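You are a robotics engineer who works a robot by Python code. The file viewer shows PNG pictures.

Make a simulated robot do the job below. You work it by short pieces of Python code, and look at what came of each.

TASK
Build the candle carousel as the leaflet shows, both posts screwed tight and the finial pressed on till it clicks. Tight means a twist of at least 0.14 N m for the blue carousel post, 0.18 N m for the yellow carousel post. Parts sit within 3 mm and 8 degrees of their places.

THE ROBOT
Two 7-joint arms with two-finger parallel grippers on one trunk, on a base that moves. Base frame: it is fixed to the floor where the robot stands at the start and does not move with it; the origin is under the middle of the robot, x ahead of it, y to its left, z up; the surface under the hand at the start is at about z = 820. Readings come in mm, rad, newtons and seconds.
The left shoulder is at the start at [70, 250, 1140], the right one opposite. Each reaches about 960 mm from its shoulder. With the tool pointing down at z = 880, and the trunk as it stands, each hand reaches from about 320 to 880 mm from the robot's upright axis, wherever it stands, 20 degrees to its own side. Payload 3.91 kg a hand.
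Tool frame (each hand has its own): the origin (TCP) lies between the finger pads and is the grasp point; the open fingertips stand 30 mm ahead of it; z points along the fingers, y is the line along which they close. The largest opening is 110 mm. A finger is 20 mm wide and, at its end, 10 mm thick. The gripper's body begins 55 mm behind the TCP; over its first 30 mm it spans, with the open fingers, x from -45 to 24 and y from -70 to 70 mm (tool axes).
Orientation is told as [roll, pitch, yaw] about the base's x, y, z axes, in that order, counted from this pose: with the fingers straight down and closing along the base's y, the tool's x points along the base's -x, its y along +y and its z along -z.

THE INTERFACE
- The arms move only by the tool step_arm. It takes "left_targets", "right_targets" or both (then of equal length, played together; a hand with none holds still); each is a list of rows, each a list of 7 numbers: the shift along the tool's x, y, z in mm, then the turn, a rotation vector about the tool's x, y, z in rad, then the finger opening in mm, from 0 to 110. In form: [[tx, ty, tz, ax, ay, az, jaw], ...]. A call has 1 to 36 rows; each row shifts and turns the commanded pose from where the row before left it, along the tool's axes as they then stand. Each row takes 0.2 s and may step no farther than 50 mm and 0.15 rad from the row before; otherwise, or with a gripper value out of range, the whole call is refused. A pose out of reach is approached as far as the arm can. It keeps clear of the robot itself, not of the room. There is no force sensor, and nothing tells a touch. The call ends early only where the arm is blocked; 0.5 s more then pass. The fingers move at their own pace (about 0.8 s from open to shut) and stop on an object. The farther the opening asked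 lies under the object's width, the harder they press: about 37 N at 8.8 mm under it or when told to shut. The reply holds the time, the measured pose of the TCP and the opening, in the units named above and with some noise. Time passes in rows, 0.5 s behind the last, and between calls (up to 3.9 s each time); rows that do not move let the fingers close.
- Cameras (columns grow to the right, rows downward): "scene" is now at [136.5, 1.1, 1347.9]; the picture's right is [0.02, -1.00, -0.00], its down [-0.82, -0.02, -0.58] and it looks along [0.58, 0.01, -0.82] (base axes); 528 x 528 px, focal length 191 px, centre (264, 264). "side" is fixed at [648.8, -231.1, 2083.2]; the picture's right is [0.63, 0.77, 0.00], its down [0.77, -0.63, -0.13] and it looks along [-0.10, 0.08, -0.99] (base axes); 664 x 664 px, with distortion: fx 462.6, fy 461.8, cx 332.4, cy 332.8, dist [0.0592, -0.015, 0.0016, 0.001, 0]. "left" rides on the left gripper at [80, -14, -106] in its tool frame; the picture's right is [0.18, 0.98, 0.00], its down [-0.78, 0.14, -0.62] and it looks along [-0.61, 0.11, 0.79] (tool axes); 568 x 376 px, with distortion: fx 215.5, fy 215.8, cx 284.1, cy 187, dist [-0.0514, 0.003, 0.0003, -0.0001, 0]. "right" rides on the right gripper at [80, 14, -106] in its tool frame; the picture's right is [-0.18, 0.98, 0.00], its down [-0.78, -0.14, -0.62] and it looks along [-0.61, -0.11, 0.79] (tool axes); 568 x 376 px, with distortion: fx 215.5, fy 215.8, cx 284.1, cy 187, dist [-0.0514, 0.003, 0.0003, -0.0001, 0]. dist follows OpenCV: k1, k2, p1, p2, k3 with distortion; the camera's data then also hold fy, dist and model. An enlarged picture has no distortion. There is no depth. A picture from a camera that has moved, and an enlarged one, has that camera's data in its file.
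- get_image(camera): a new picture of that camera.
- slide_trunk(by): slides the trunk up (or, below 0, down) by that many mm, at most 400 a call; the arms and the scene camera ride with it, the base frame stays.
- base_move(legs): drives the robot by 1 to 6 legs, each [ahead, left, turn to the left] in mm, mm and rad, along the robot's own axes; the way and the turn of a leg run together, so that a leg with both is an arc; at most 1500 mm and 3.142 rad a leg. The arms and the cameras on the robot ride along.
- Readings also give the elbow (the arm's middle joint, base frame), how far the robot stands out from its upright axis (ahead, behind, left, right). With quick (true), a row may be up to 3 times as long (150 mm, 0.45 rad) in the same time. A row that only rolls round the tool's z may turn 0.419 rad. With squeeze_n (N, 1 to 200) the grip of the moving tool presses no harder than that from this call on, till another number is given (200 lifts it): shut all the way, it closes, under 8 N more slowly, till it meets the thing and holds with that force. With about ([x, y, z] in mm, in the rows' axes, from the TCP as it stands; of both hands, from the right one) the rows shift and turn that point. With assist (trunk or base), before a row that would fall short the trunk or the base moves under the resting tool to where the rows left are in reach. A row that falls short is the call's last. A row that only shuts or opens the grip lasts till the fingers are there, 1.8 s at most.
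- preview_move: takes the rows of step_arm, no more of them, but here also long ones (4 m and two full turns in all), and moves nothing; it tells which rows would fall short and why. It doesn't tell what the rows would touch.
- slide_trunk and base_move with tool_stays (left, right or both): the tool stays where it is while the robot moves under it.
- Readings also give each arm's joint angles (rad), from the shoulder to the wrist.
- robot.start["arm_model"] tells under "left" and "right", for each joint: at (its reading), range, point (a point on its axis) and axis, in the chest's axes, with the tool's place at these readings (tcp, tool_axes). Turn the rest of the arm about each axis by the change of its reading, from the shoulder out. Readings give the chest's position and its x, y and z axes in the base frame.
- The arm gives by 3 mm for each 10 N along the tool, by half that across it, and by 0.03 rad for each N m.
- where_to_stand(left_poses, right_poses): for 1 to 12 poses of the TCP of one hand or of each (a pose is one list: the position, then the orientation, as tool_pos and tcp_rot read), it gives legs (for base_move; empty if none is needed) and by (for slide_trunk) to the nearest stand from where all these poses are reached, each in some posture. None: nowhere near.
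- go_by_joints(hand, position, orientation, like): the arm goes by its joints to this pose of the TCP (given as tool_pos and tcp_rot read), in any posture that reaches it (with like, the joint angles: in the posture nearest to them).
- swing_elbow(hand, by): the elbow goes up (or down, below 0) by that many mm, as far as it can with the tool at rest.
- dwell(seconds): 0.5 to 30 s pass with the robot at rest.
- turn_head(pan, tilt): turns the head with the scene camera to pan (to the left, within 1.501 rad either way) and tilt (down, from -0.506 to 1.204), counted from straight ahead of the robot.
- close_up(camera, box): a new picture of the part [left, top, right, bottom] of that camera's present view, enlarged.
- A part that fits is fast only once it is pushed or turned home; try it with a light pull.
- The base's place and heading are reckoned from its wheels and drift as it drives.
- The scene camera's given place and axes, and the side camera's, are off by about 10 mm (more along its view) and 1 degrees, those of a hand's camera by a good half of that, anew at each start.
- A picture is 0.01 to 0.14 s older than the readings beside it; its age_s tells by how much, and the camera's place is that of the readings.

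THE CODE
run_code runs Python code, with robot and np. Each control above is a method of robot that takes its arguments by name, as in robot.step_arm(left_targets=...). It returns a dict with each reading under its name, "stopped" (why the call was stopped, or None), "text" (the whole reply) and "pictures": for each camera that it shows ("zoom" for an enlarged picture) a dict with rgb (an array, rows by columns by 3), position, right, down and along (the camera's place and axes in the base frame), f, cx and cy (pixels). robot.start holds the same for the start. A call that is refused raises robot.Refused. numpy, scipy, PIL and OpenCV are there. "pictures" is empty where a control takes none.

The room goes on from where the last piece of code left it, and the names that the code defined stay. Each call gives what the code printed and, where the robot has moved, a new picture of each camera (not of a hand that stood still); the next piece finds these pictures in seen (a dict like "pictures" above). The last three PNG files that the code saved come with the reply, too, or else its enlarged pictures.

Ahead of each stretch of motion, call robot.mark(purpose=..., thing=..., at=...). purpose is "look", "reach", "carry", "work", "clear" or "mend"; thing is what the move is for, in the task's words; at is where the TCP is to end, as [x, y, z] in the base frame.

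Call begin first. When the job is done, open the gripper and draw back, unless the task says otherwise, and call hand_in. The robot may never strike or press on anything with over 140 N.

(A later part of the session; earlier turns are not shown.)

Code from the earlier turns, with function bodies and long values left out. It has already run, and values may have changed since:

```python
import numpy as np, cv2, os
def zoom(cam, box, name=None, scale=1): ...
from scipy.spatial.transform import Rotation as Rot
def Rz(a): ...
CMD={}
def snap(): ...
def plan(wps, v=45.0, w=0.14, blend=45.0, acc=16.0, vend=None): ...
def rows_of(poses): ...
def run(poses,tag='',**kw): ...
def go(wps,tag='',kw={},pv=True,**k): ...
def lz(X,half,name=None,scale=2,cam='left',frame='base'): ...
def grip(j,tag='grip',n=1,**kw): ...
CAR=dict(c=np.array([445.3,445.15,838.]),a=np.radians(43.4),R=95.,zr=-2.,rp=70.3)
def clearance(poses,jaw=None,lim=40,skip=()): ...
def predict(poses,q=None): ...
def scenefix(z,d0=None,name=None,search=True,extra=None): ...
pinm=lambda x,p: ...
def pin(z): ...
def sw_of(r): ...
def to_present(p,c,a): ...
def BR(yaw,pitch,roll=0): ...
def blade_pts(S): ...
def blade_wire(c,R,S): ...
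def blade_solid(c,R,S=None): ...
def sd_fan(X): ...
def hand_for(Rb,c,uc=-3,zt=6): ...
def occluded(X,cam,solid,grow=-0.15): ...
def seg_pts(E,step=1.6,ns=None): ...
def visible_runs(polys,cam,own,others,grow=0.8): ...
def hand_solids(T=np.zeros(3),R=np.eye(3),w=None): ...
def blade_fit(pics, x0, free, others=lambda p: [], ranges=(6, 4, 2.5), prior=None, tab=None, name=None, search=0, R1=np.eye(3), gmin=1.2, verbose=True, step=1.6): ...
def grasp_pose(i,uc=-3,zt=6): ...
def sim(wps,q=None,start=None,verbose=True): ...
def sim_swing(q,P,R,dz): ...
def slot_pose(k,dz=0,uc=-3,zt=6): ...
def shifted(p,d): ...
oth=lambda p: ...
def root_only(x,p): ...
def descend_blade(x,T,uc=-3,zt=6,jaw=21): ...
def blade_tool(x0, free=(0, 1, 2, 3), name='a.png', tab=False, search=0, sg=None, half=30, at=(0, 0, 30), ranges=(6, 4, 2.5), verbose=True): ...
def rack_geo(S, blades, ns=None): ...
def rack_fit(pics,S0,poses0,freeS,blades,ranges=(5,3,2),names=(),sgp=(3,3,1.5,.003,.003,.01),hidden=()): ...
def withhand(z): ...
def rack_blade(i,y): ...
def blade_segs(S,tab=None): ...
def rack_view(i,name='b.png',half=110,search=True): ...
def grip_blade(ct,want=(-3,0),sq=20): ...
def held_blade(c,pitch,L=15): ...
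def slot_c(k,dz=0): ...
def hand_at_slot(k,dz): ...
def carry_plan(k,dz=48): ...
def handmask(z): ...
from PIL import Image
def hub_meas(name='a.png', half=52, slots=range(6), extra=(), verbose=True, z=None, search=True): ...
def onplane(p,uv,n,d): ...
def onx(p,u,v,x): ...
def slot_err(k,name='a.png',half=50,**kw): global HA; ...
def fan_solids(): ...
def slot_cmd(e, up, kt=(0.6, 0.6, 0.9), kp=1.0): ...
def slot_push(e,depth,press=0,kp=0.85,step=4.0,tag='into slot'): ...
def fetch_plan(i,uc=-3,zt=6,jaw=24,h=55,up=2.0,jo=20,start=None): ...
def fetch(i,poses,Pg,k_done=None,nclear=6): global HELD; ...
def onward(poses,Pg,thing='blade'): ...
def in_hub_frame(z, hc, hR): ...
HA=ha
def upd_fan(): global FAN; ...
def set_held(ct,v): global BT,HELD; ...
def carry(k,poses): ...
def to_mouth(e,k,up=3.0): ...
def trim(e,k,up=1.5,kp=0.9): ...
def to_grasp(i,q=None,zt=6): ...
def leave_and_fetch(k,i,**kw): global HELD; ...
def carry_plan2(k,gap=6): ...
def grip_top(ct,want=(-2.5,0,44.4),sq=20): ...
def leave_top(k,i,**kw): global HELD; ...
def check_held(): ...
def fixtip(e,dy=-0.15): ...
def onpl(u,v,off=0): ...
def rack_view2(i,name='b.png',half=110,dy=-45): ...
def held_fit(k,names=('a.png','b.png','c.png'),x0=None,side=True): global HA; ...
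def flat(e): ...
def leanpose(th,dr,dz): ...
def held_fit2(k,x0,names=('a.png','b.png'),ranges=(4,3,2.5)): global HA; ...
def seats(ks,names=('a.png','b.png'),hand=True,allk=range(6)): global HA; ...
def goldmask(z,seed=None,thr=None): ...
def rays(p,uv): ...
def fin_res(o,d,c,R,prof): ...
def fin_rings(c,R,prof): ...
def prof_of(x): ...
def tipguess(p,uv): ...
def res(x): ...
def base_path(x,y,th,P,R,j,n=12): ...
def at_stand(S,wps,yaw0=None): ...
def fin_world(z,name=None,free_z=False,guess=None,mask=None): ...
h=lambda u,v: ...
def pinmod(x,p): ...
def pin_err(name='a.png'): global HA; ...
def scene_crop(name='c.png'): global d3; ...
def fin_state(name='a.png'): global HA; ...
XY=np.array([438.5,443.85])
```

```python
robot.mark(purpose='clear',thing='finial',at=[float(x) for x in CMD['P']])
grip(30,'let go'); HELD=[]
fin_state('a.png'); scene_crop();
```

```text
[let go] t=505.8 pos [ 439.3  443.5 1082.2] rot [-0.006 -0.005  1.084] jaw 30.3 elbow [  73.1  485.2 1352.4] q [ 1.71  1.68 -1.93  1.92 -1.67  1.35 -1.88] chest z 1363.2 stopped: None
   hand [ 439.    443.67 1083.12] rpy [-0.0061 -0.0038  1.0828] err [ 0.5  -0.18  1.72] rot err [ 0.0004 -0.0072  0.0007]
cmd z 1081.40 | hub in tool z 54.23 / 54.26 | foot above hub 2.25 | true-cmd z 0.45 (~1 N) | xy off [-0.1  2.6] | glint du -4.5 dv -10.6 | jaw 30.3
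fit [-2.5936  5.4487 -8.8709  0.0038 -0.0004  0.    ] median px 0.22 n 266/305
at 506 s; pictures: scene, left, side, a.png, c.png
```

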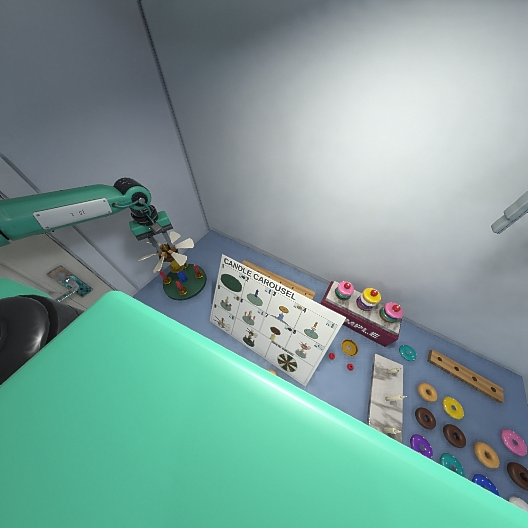

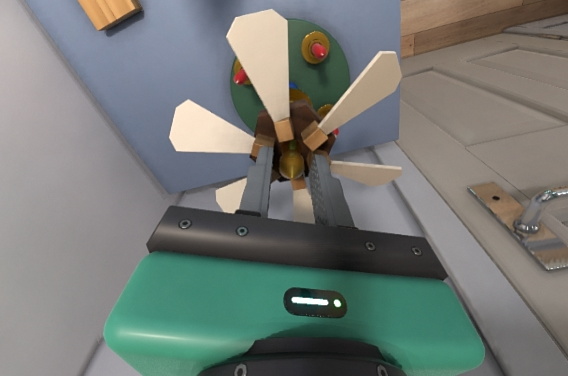

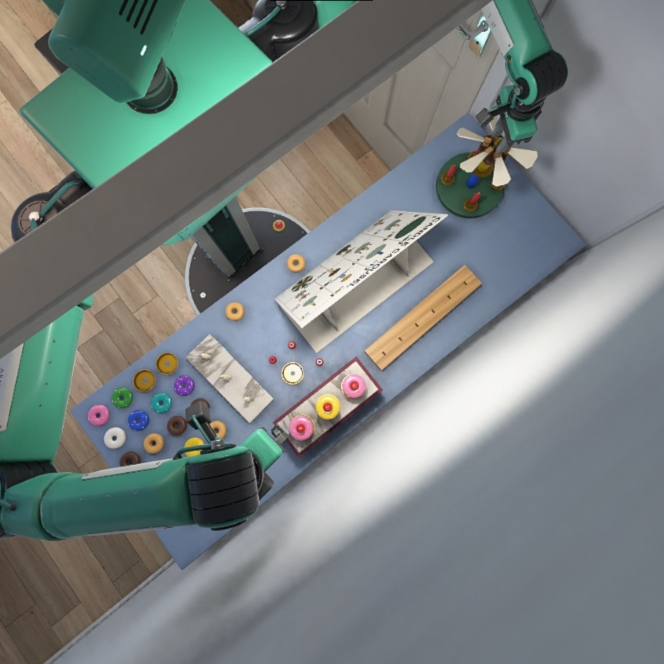

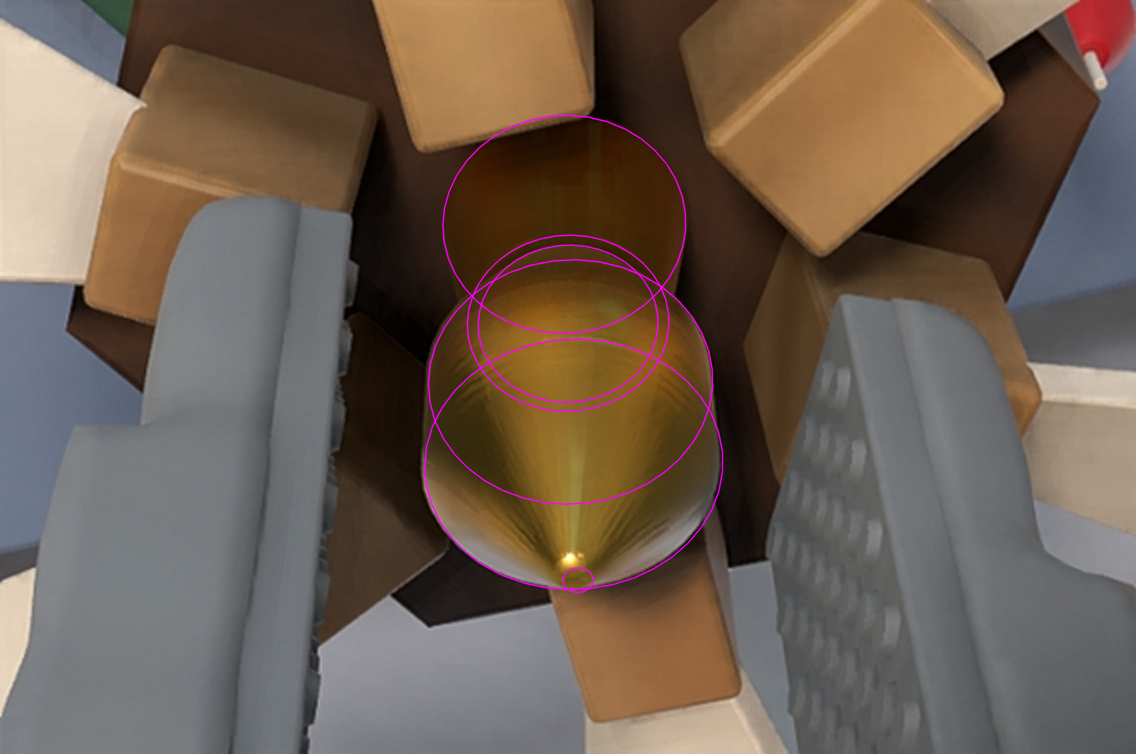

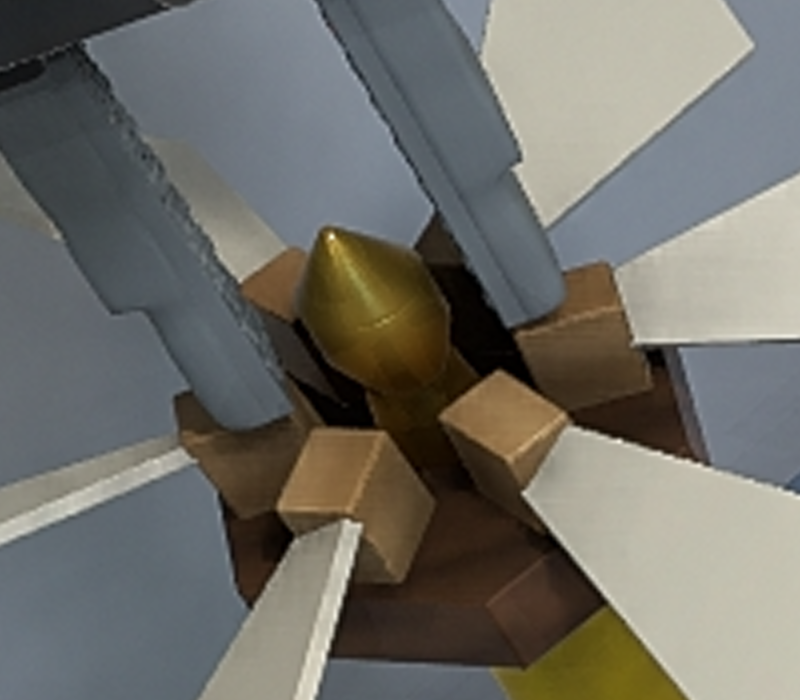

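```python
W=[(CMD['P']+[0,0,70],None,34),(np.array([410,390,1240.]),None,80)]
poses=plan(W); clearance(poses,lim=70)
print(robot.preview_move(left_targets=rows_of(poses))['text'][:600])
print(predict(poses))
```

```text
clearance (7 rows): fing-fan 9@0; fing-post 19@0
every row is in reach
predict: end q [ 1.9   1.72 -1.67  2.1  -1.5   1.79 -1.74] err 0.0 elbow [  60.86  483.97 1348.75] arm centreline to {'leaflet': 294, 'wallL': 139, 'wallB': 332, 'post': 244, 'sample': 638, 'fan': 239} q7 range -1.89 -1.74
[ 1.9   1.72 -1.67  2.1  -1.5   1.79 -1.74]
at 506 s; pictures: scene, side
```

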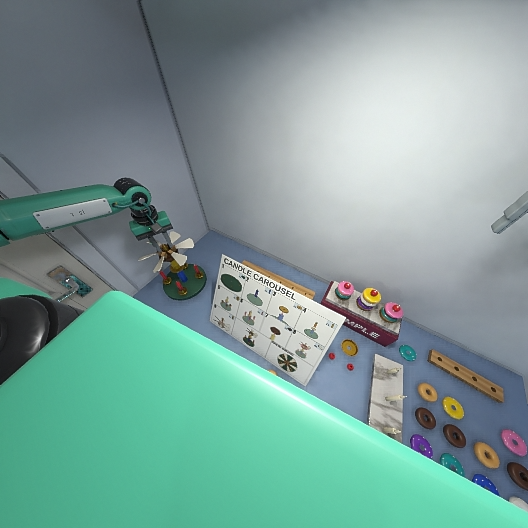

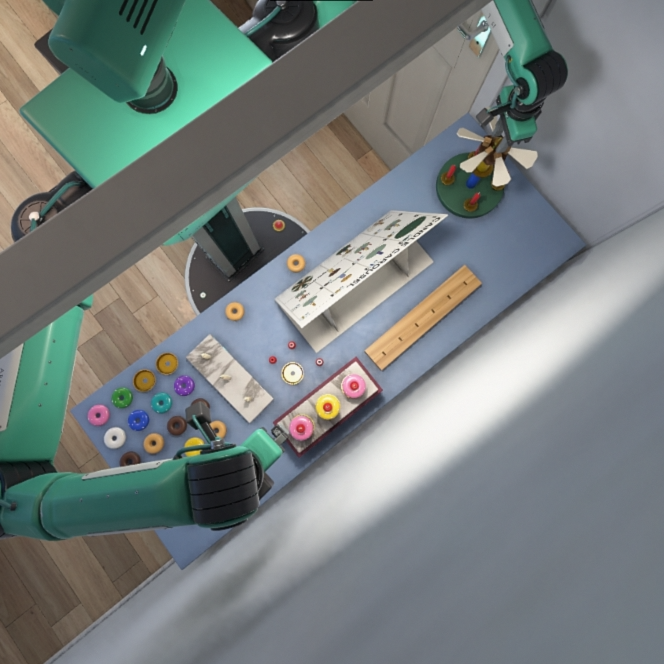

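```python
robot.mark(purpose='clear',thing='finial',at=[410,390,1240])
go(W,'draw back')
lz(np.r_[CAR['c'][:2],960],150,'a.png',cam='scene')
lz(np.r_[CAR['c'][:2],960],150,'b.png',cam='side')
lz(np.r_[CAR['c'][:2],980],130,'c.png');
```

```text
[draw back] t=507.6 pos [ 411.5  390.  1239.6] rot [-0.009 -0.003  1.083] jaw 79.7 elbow [  58.2  483.6 1344.9] q [ 1.95  1.73 -1.71  2.11 -1.5   1.79 -1.74] chest z 1362.9 stopped: None
   hand [ 409.91  389.26 1240.24] rpy [-0.0066 -0.0016  1.0832] err [-0.09 -0.74  0.24] rot err [-0.0017 -0.0065  0.0011]
at 508 s; pictures: scene, left, side, a.png, b.png, c.png
```

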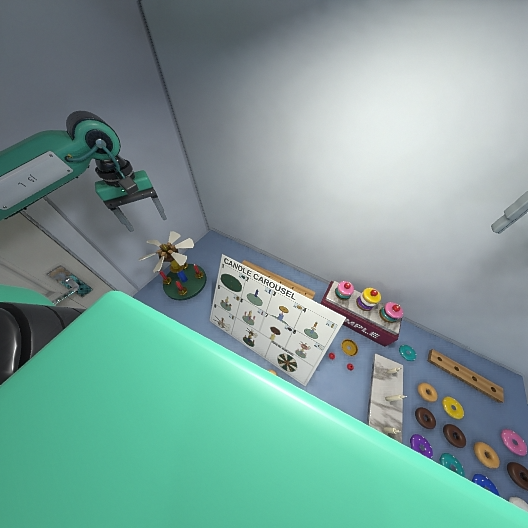

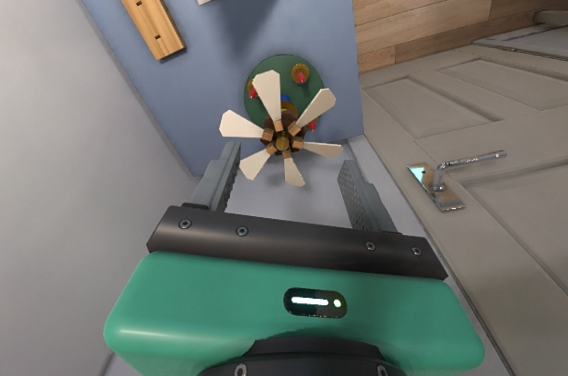

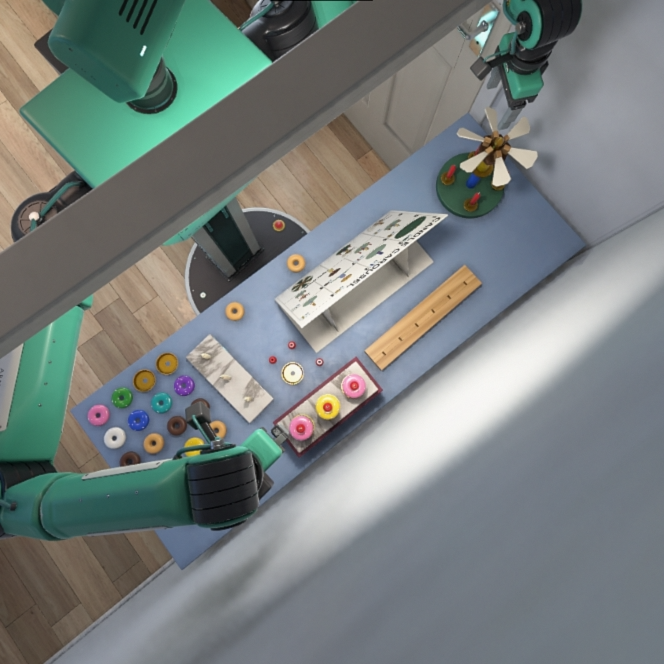

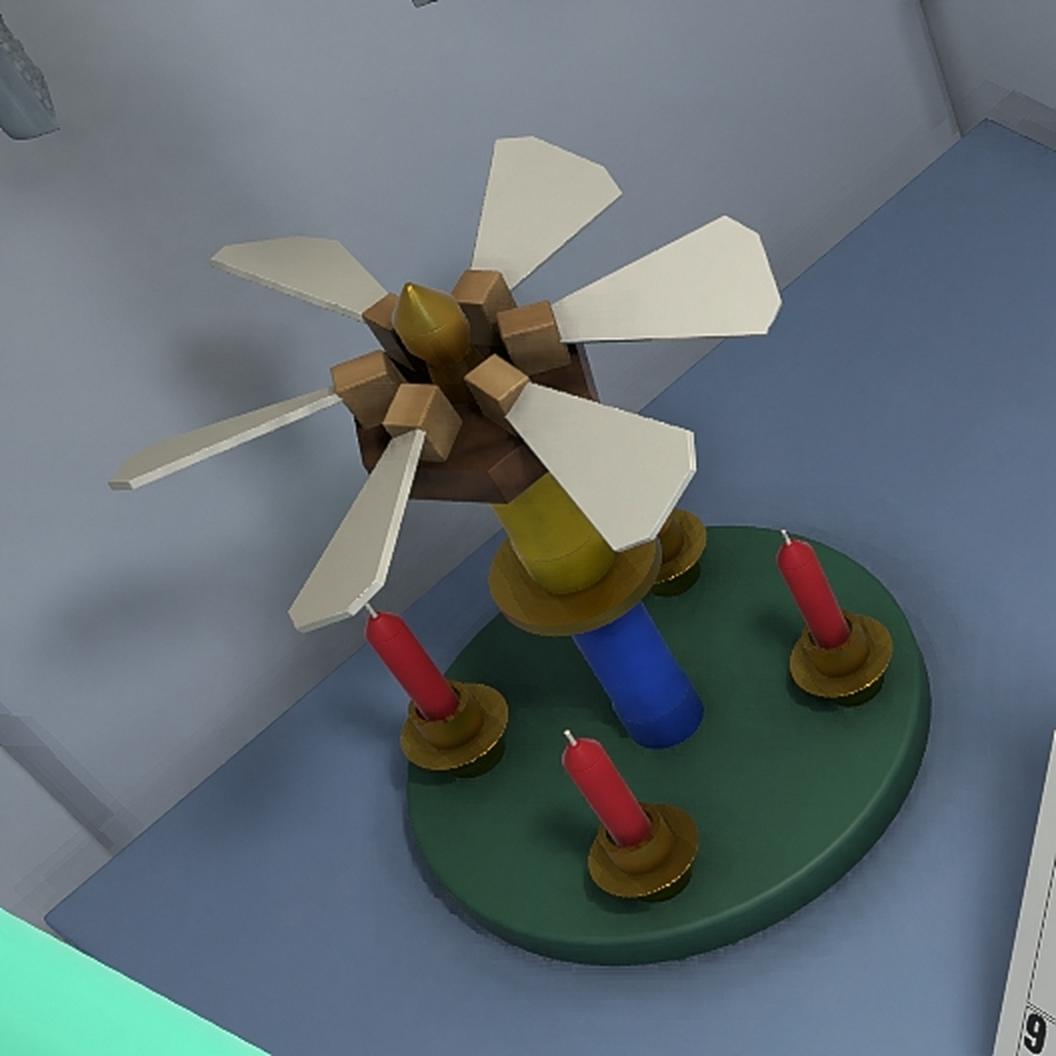

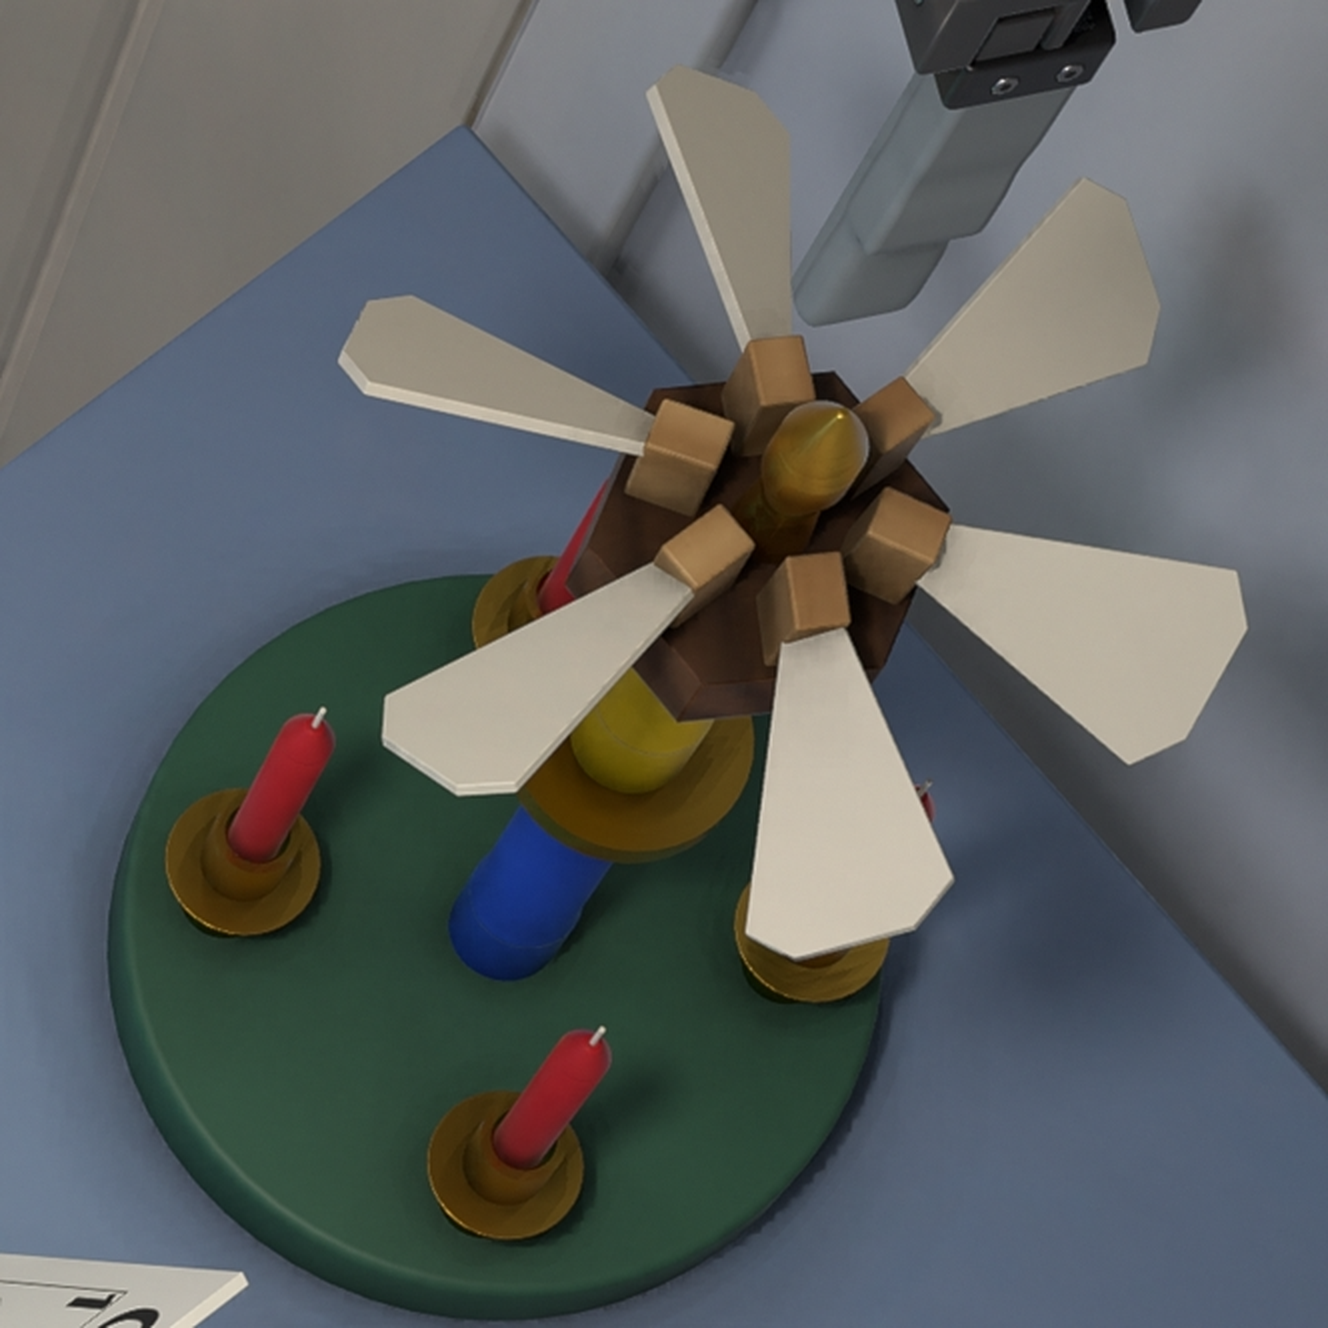

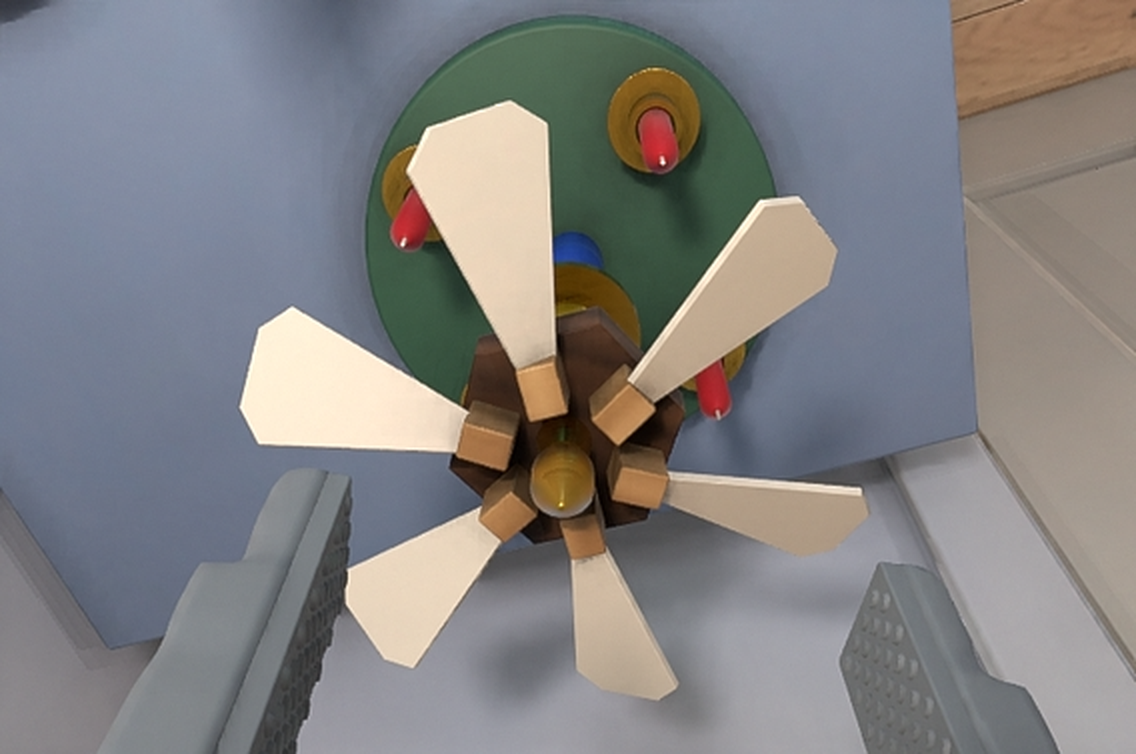

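```python
try:
    out=seats(range(6),names=('x.png','a.png'),hand=False)
except Exception as e: print('ERR',e)
zoom('scene',[200,245,355,400],'b.png',2)
s0=robot.start['pictures']['side']['rgb']; s1=robot.get_image(camera='side')['pictures']['side']['rgb']
Image.fromarray(np.hstack([s0[90:580,60:600],s1[90:580,60:600]])).resize((1836,833),Image.BICUBIC).save('c.png')
```

```text
fit [-2.5802  5.4054 -8.7664  0.0035  0.0004 -0.0002] median px 0.22 n 266/305
0 from its place [ 0.12 -0.05  0.46] yaw -0.2 pitch 4.0 roll 0.6
1 from its place [0.17 0.5  0.5 ] yaw -0.1 pitch 3.8 roll 1.0
2 from its place [0.54 0.17 0.65] yaw -1.1 pitch 4.7 roll 1.0
3 from its place [ 0.69 -0.67  0.78] yaw -0.5 pitch 5.8 roll -3.2
4 from its place [-0.03 -0.25  0.08] yaw 0.2 pitch 5.6 roll -0.2
5 from its place [ 0.08  0.06 -0.04] yaw 0.6 pitch 4.7 roll 0.8
at 508 s; pictures: a.png, b.png, c.png
```

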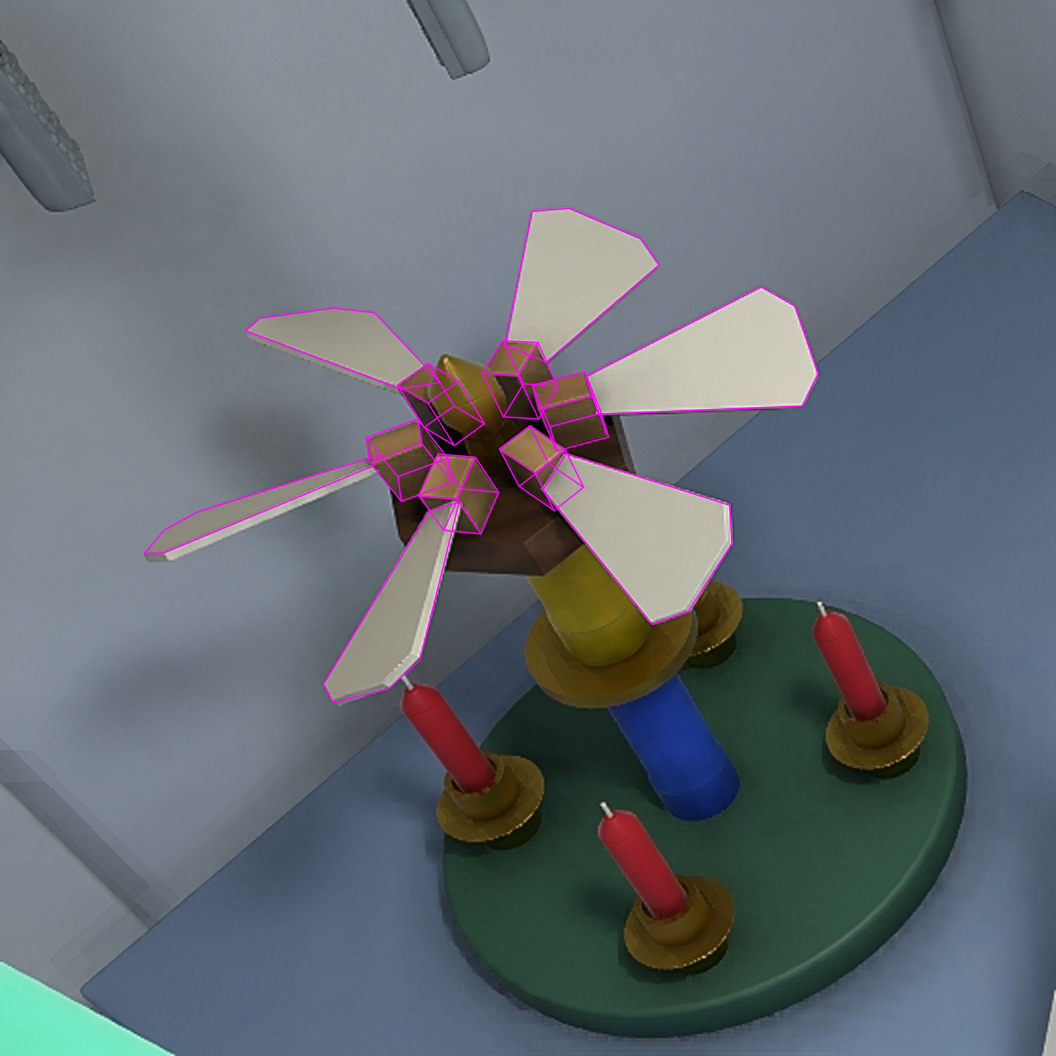

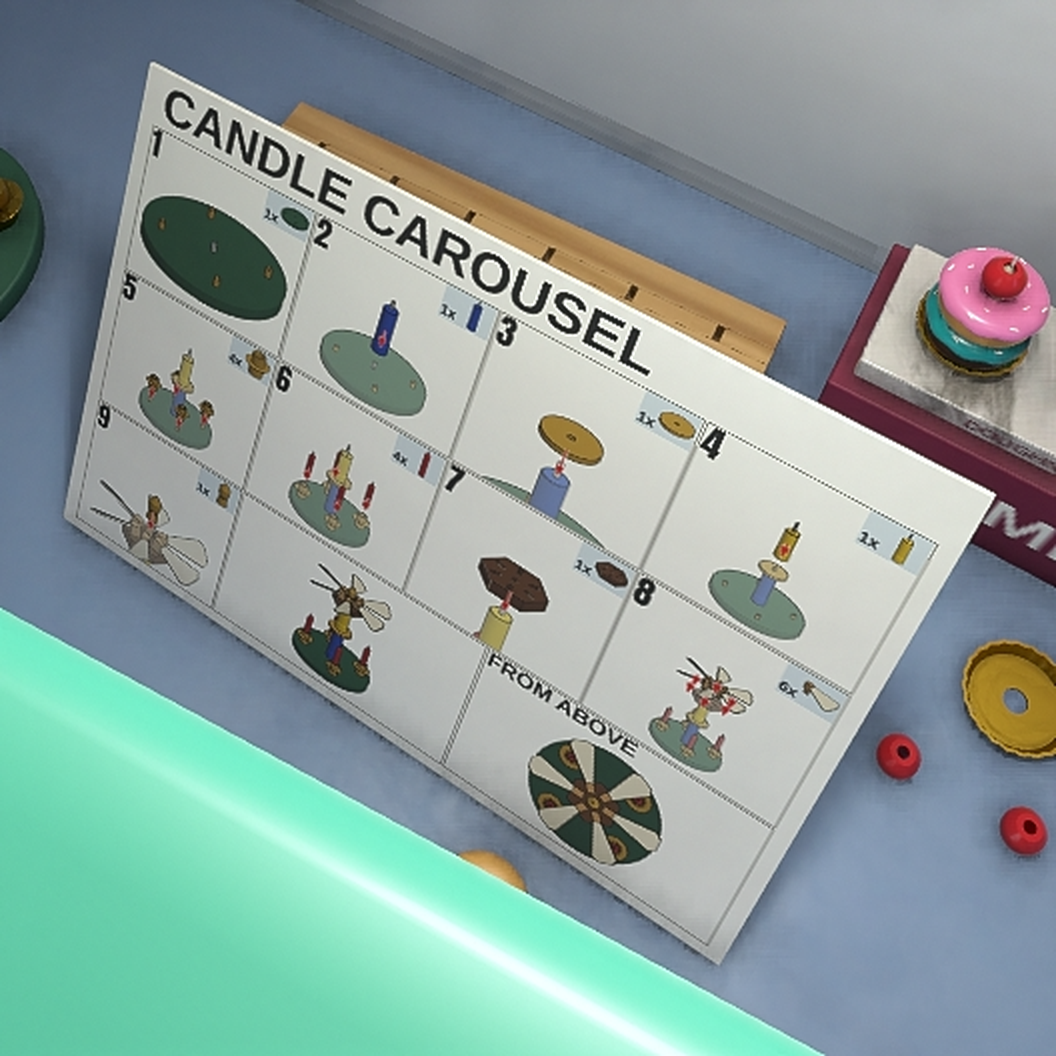

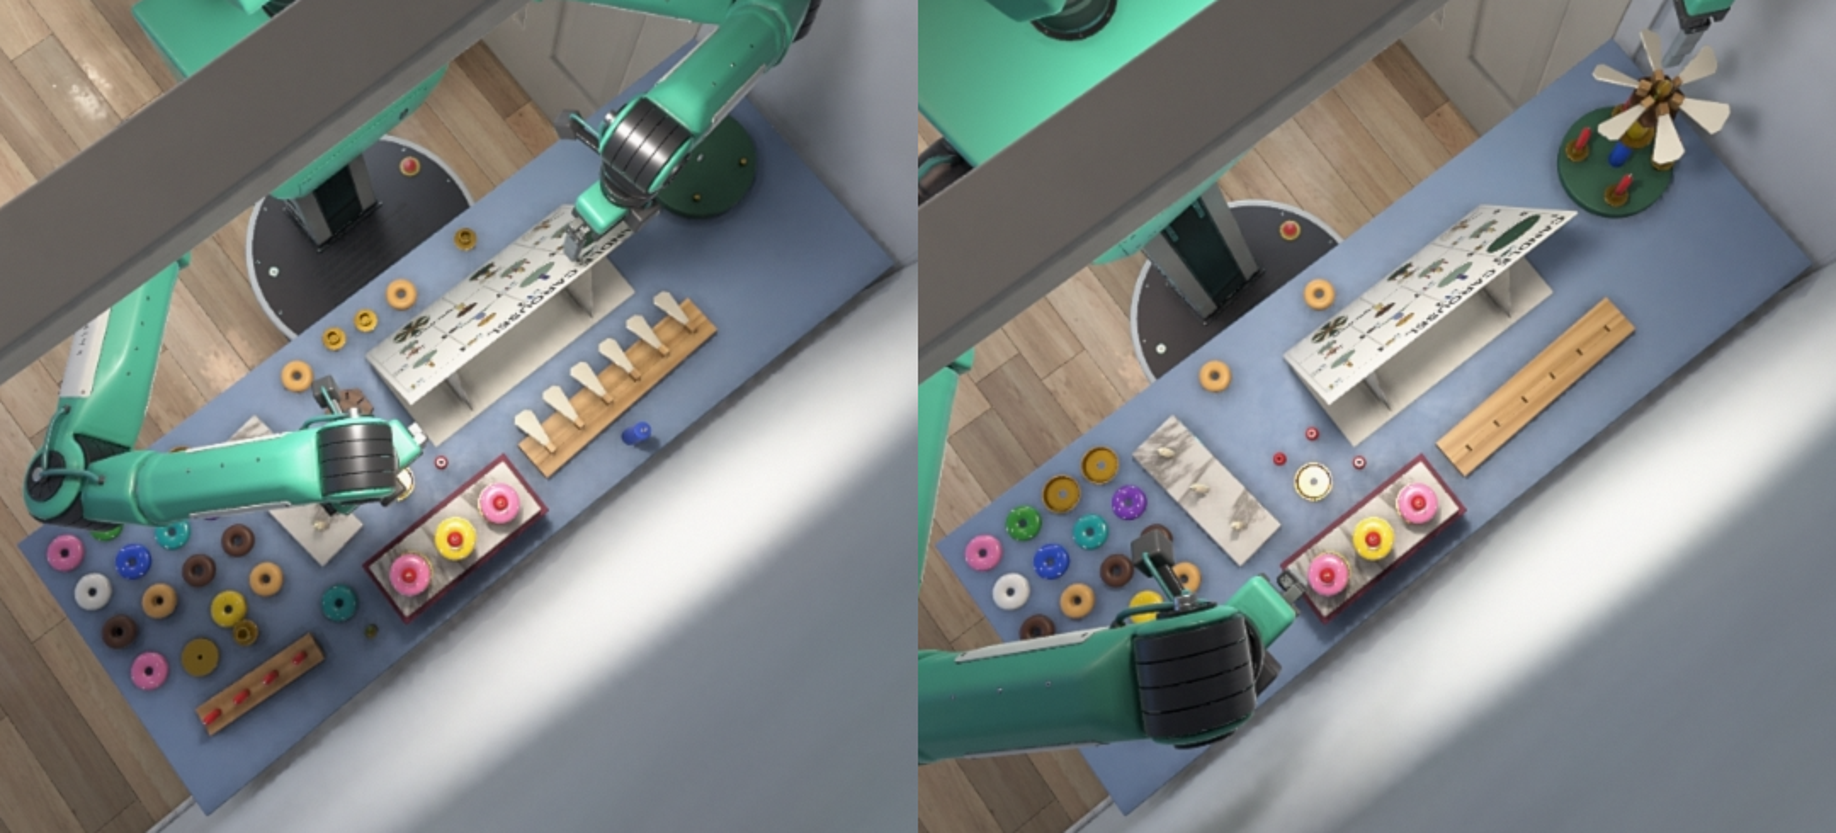

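```python
try:
    snap(); out=seats(range(6),names=('a.png','x2.png'),hand=True)
    for k,x in out.items(): print(k,'total tilt %.1f deg'%np.degrees(Rot.from_matrix(Rz(HA+k*np.pi/3).T@BR(*x[3:6])).magnitude()))
except Exception as e: print('ERR',repr(e))
import os
if os.path.exists('x2.png'): os.remove('x2.png')
```

```text
fit [-2.5897  5.4366 -8.8379  0.0038 -0.0001 -0.0001] median px 0.23 n 266/305
0 from its place [0.62 0.05 0.36] yaw -0.3 pitch 4.1 roll 0.8
1 from its place [0.03 0.08 0.56] yaw 0.3 pitch 3.7 roll 0.6
2 from its place [ 0.54 -0.37  0.03] yaw -0.8 pitch 4.3 roll 1.5
3 from its place [ 0.07 -1.32  0.03] yaw 0.1 pitch 5.1 roll -3.2
4 from its place [-0.79  0.2  -1.1 ] yaw -0.0 pitch 5.4 roll -1.1
5 from its place [ 0.29  0.53 -0.41] yaw -0.1 pitch 4.3 roll 0.3
0 total tilt 4.2 deg
1 total tilt 3.8 deg
2 total tilt 4.7 deg
3 total tilt 6.1 deg
4 total tilt 5.5 deg
5 total tilt 4.3 deg
at 508 s; pictures: a.png
```

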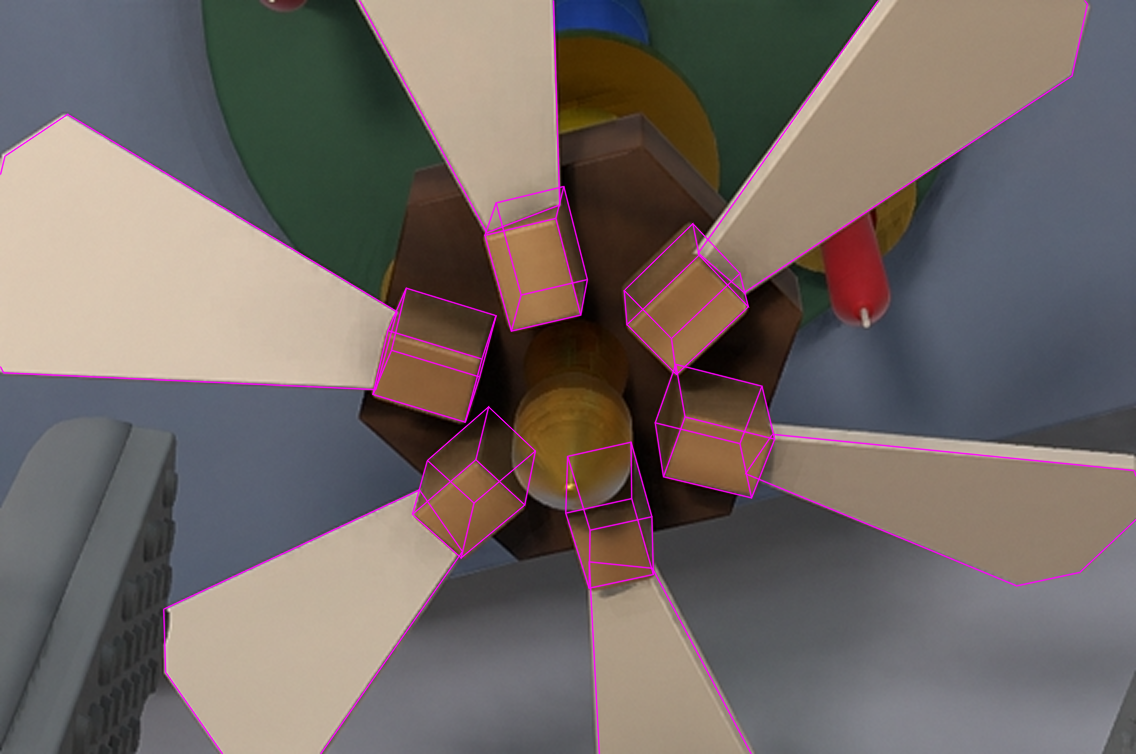

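Request:
hand_in()

```text
Handed in.
```

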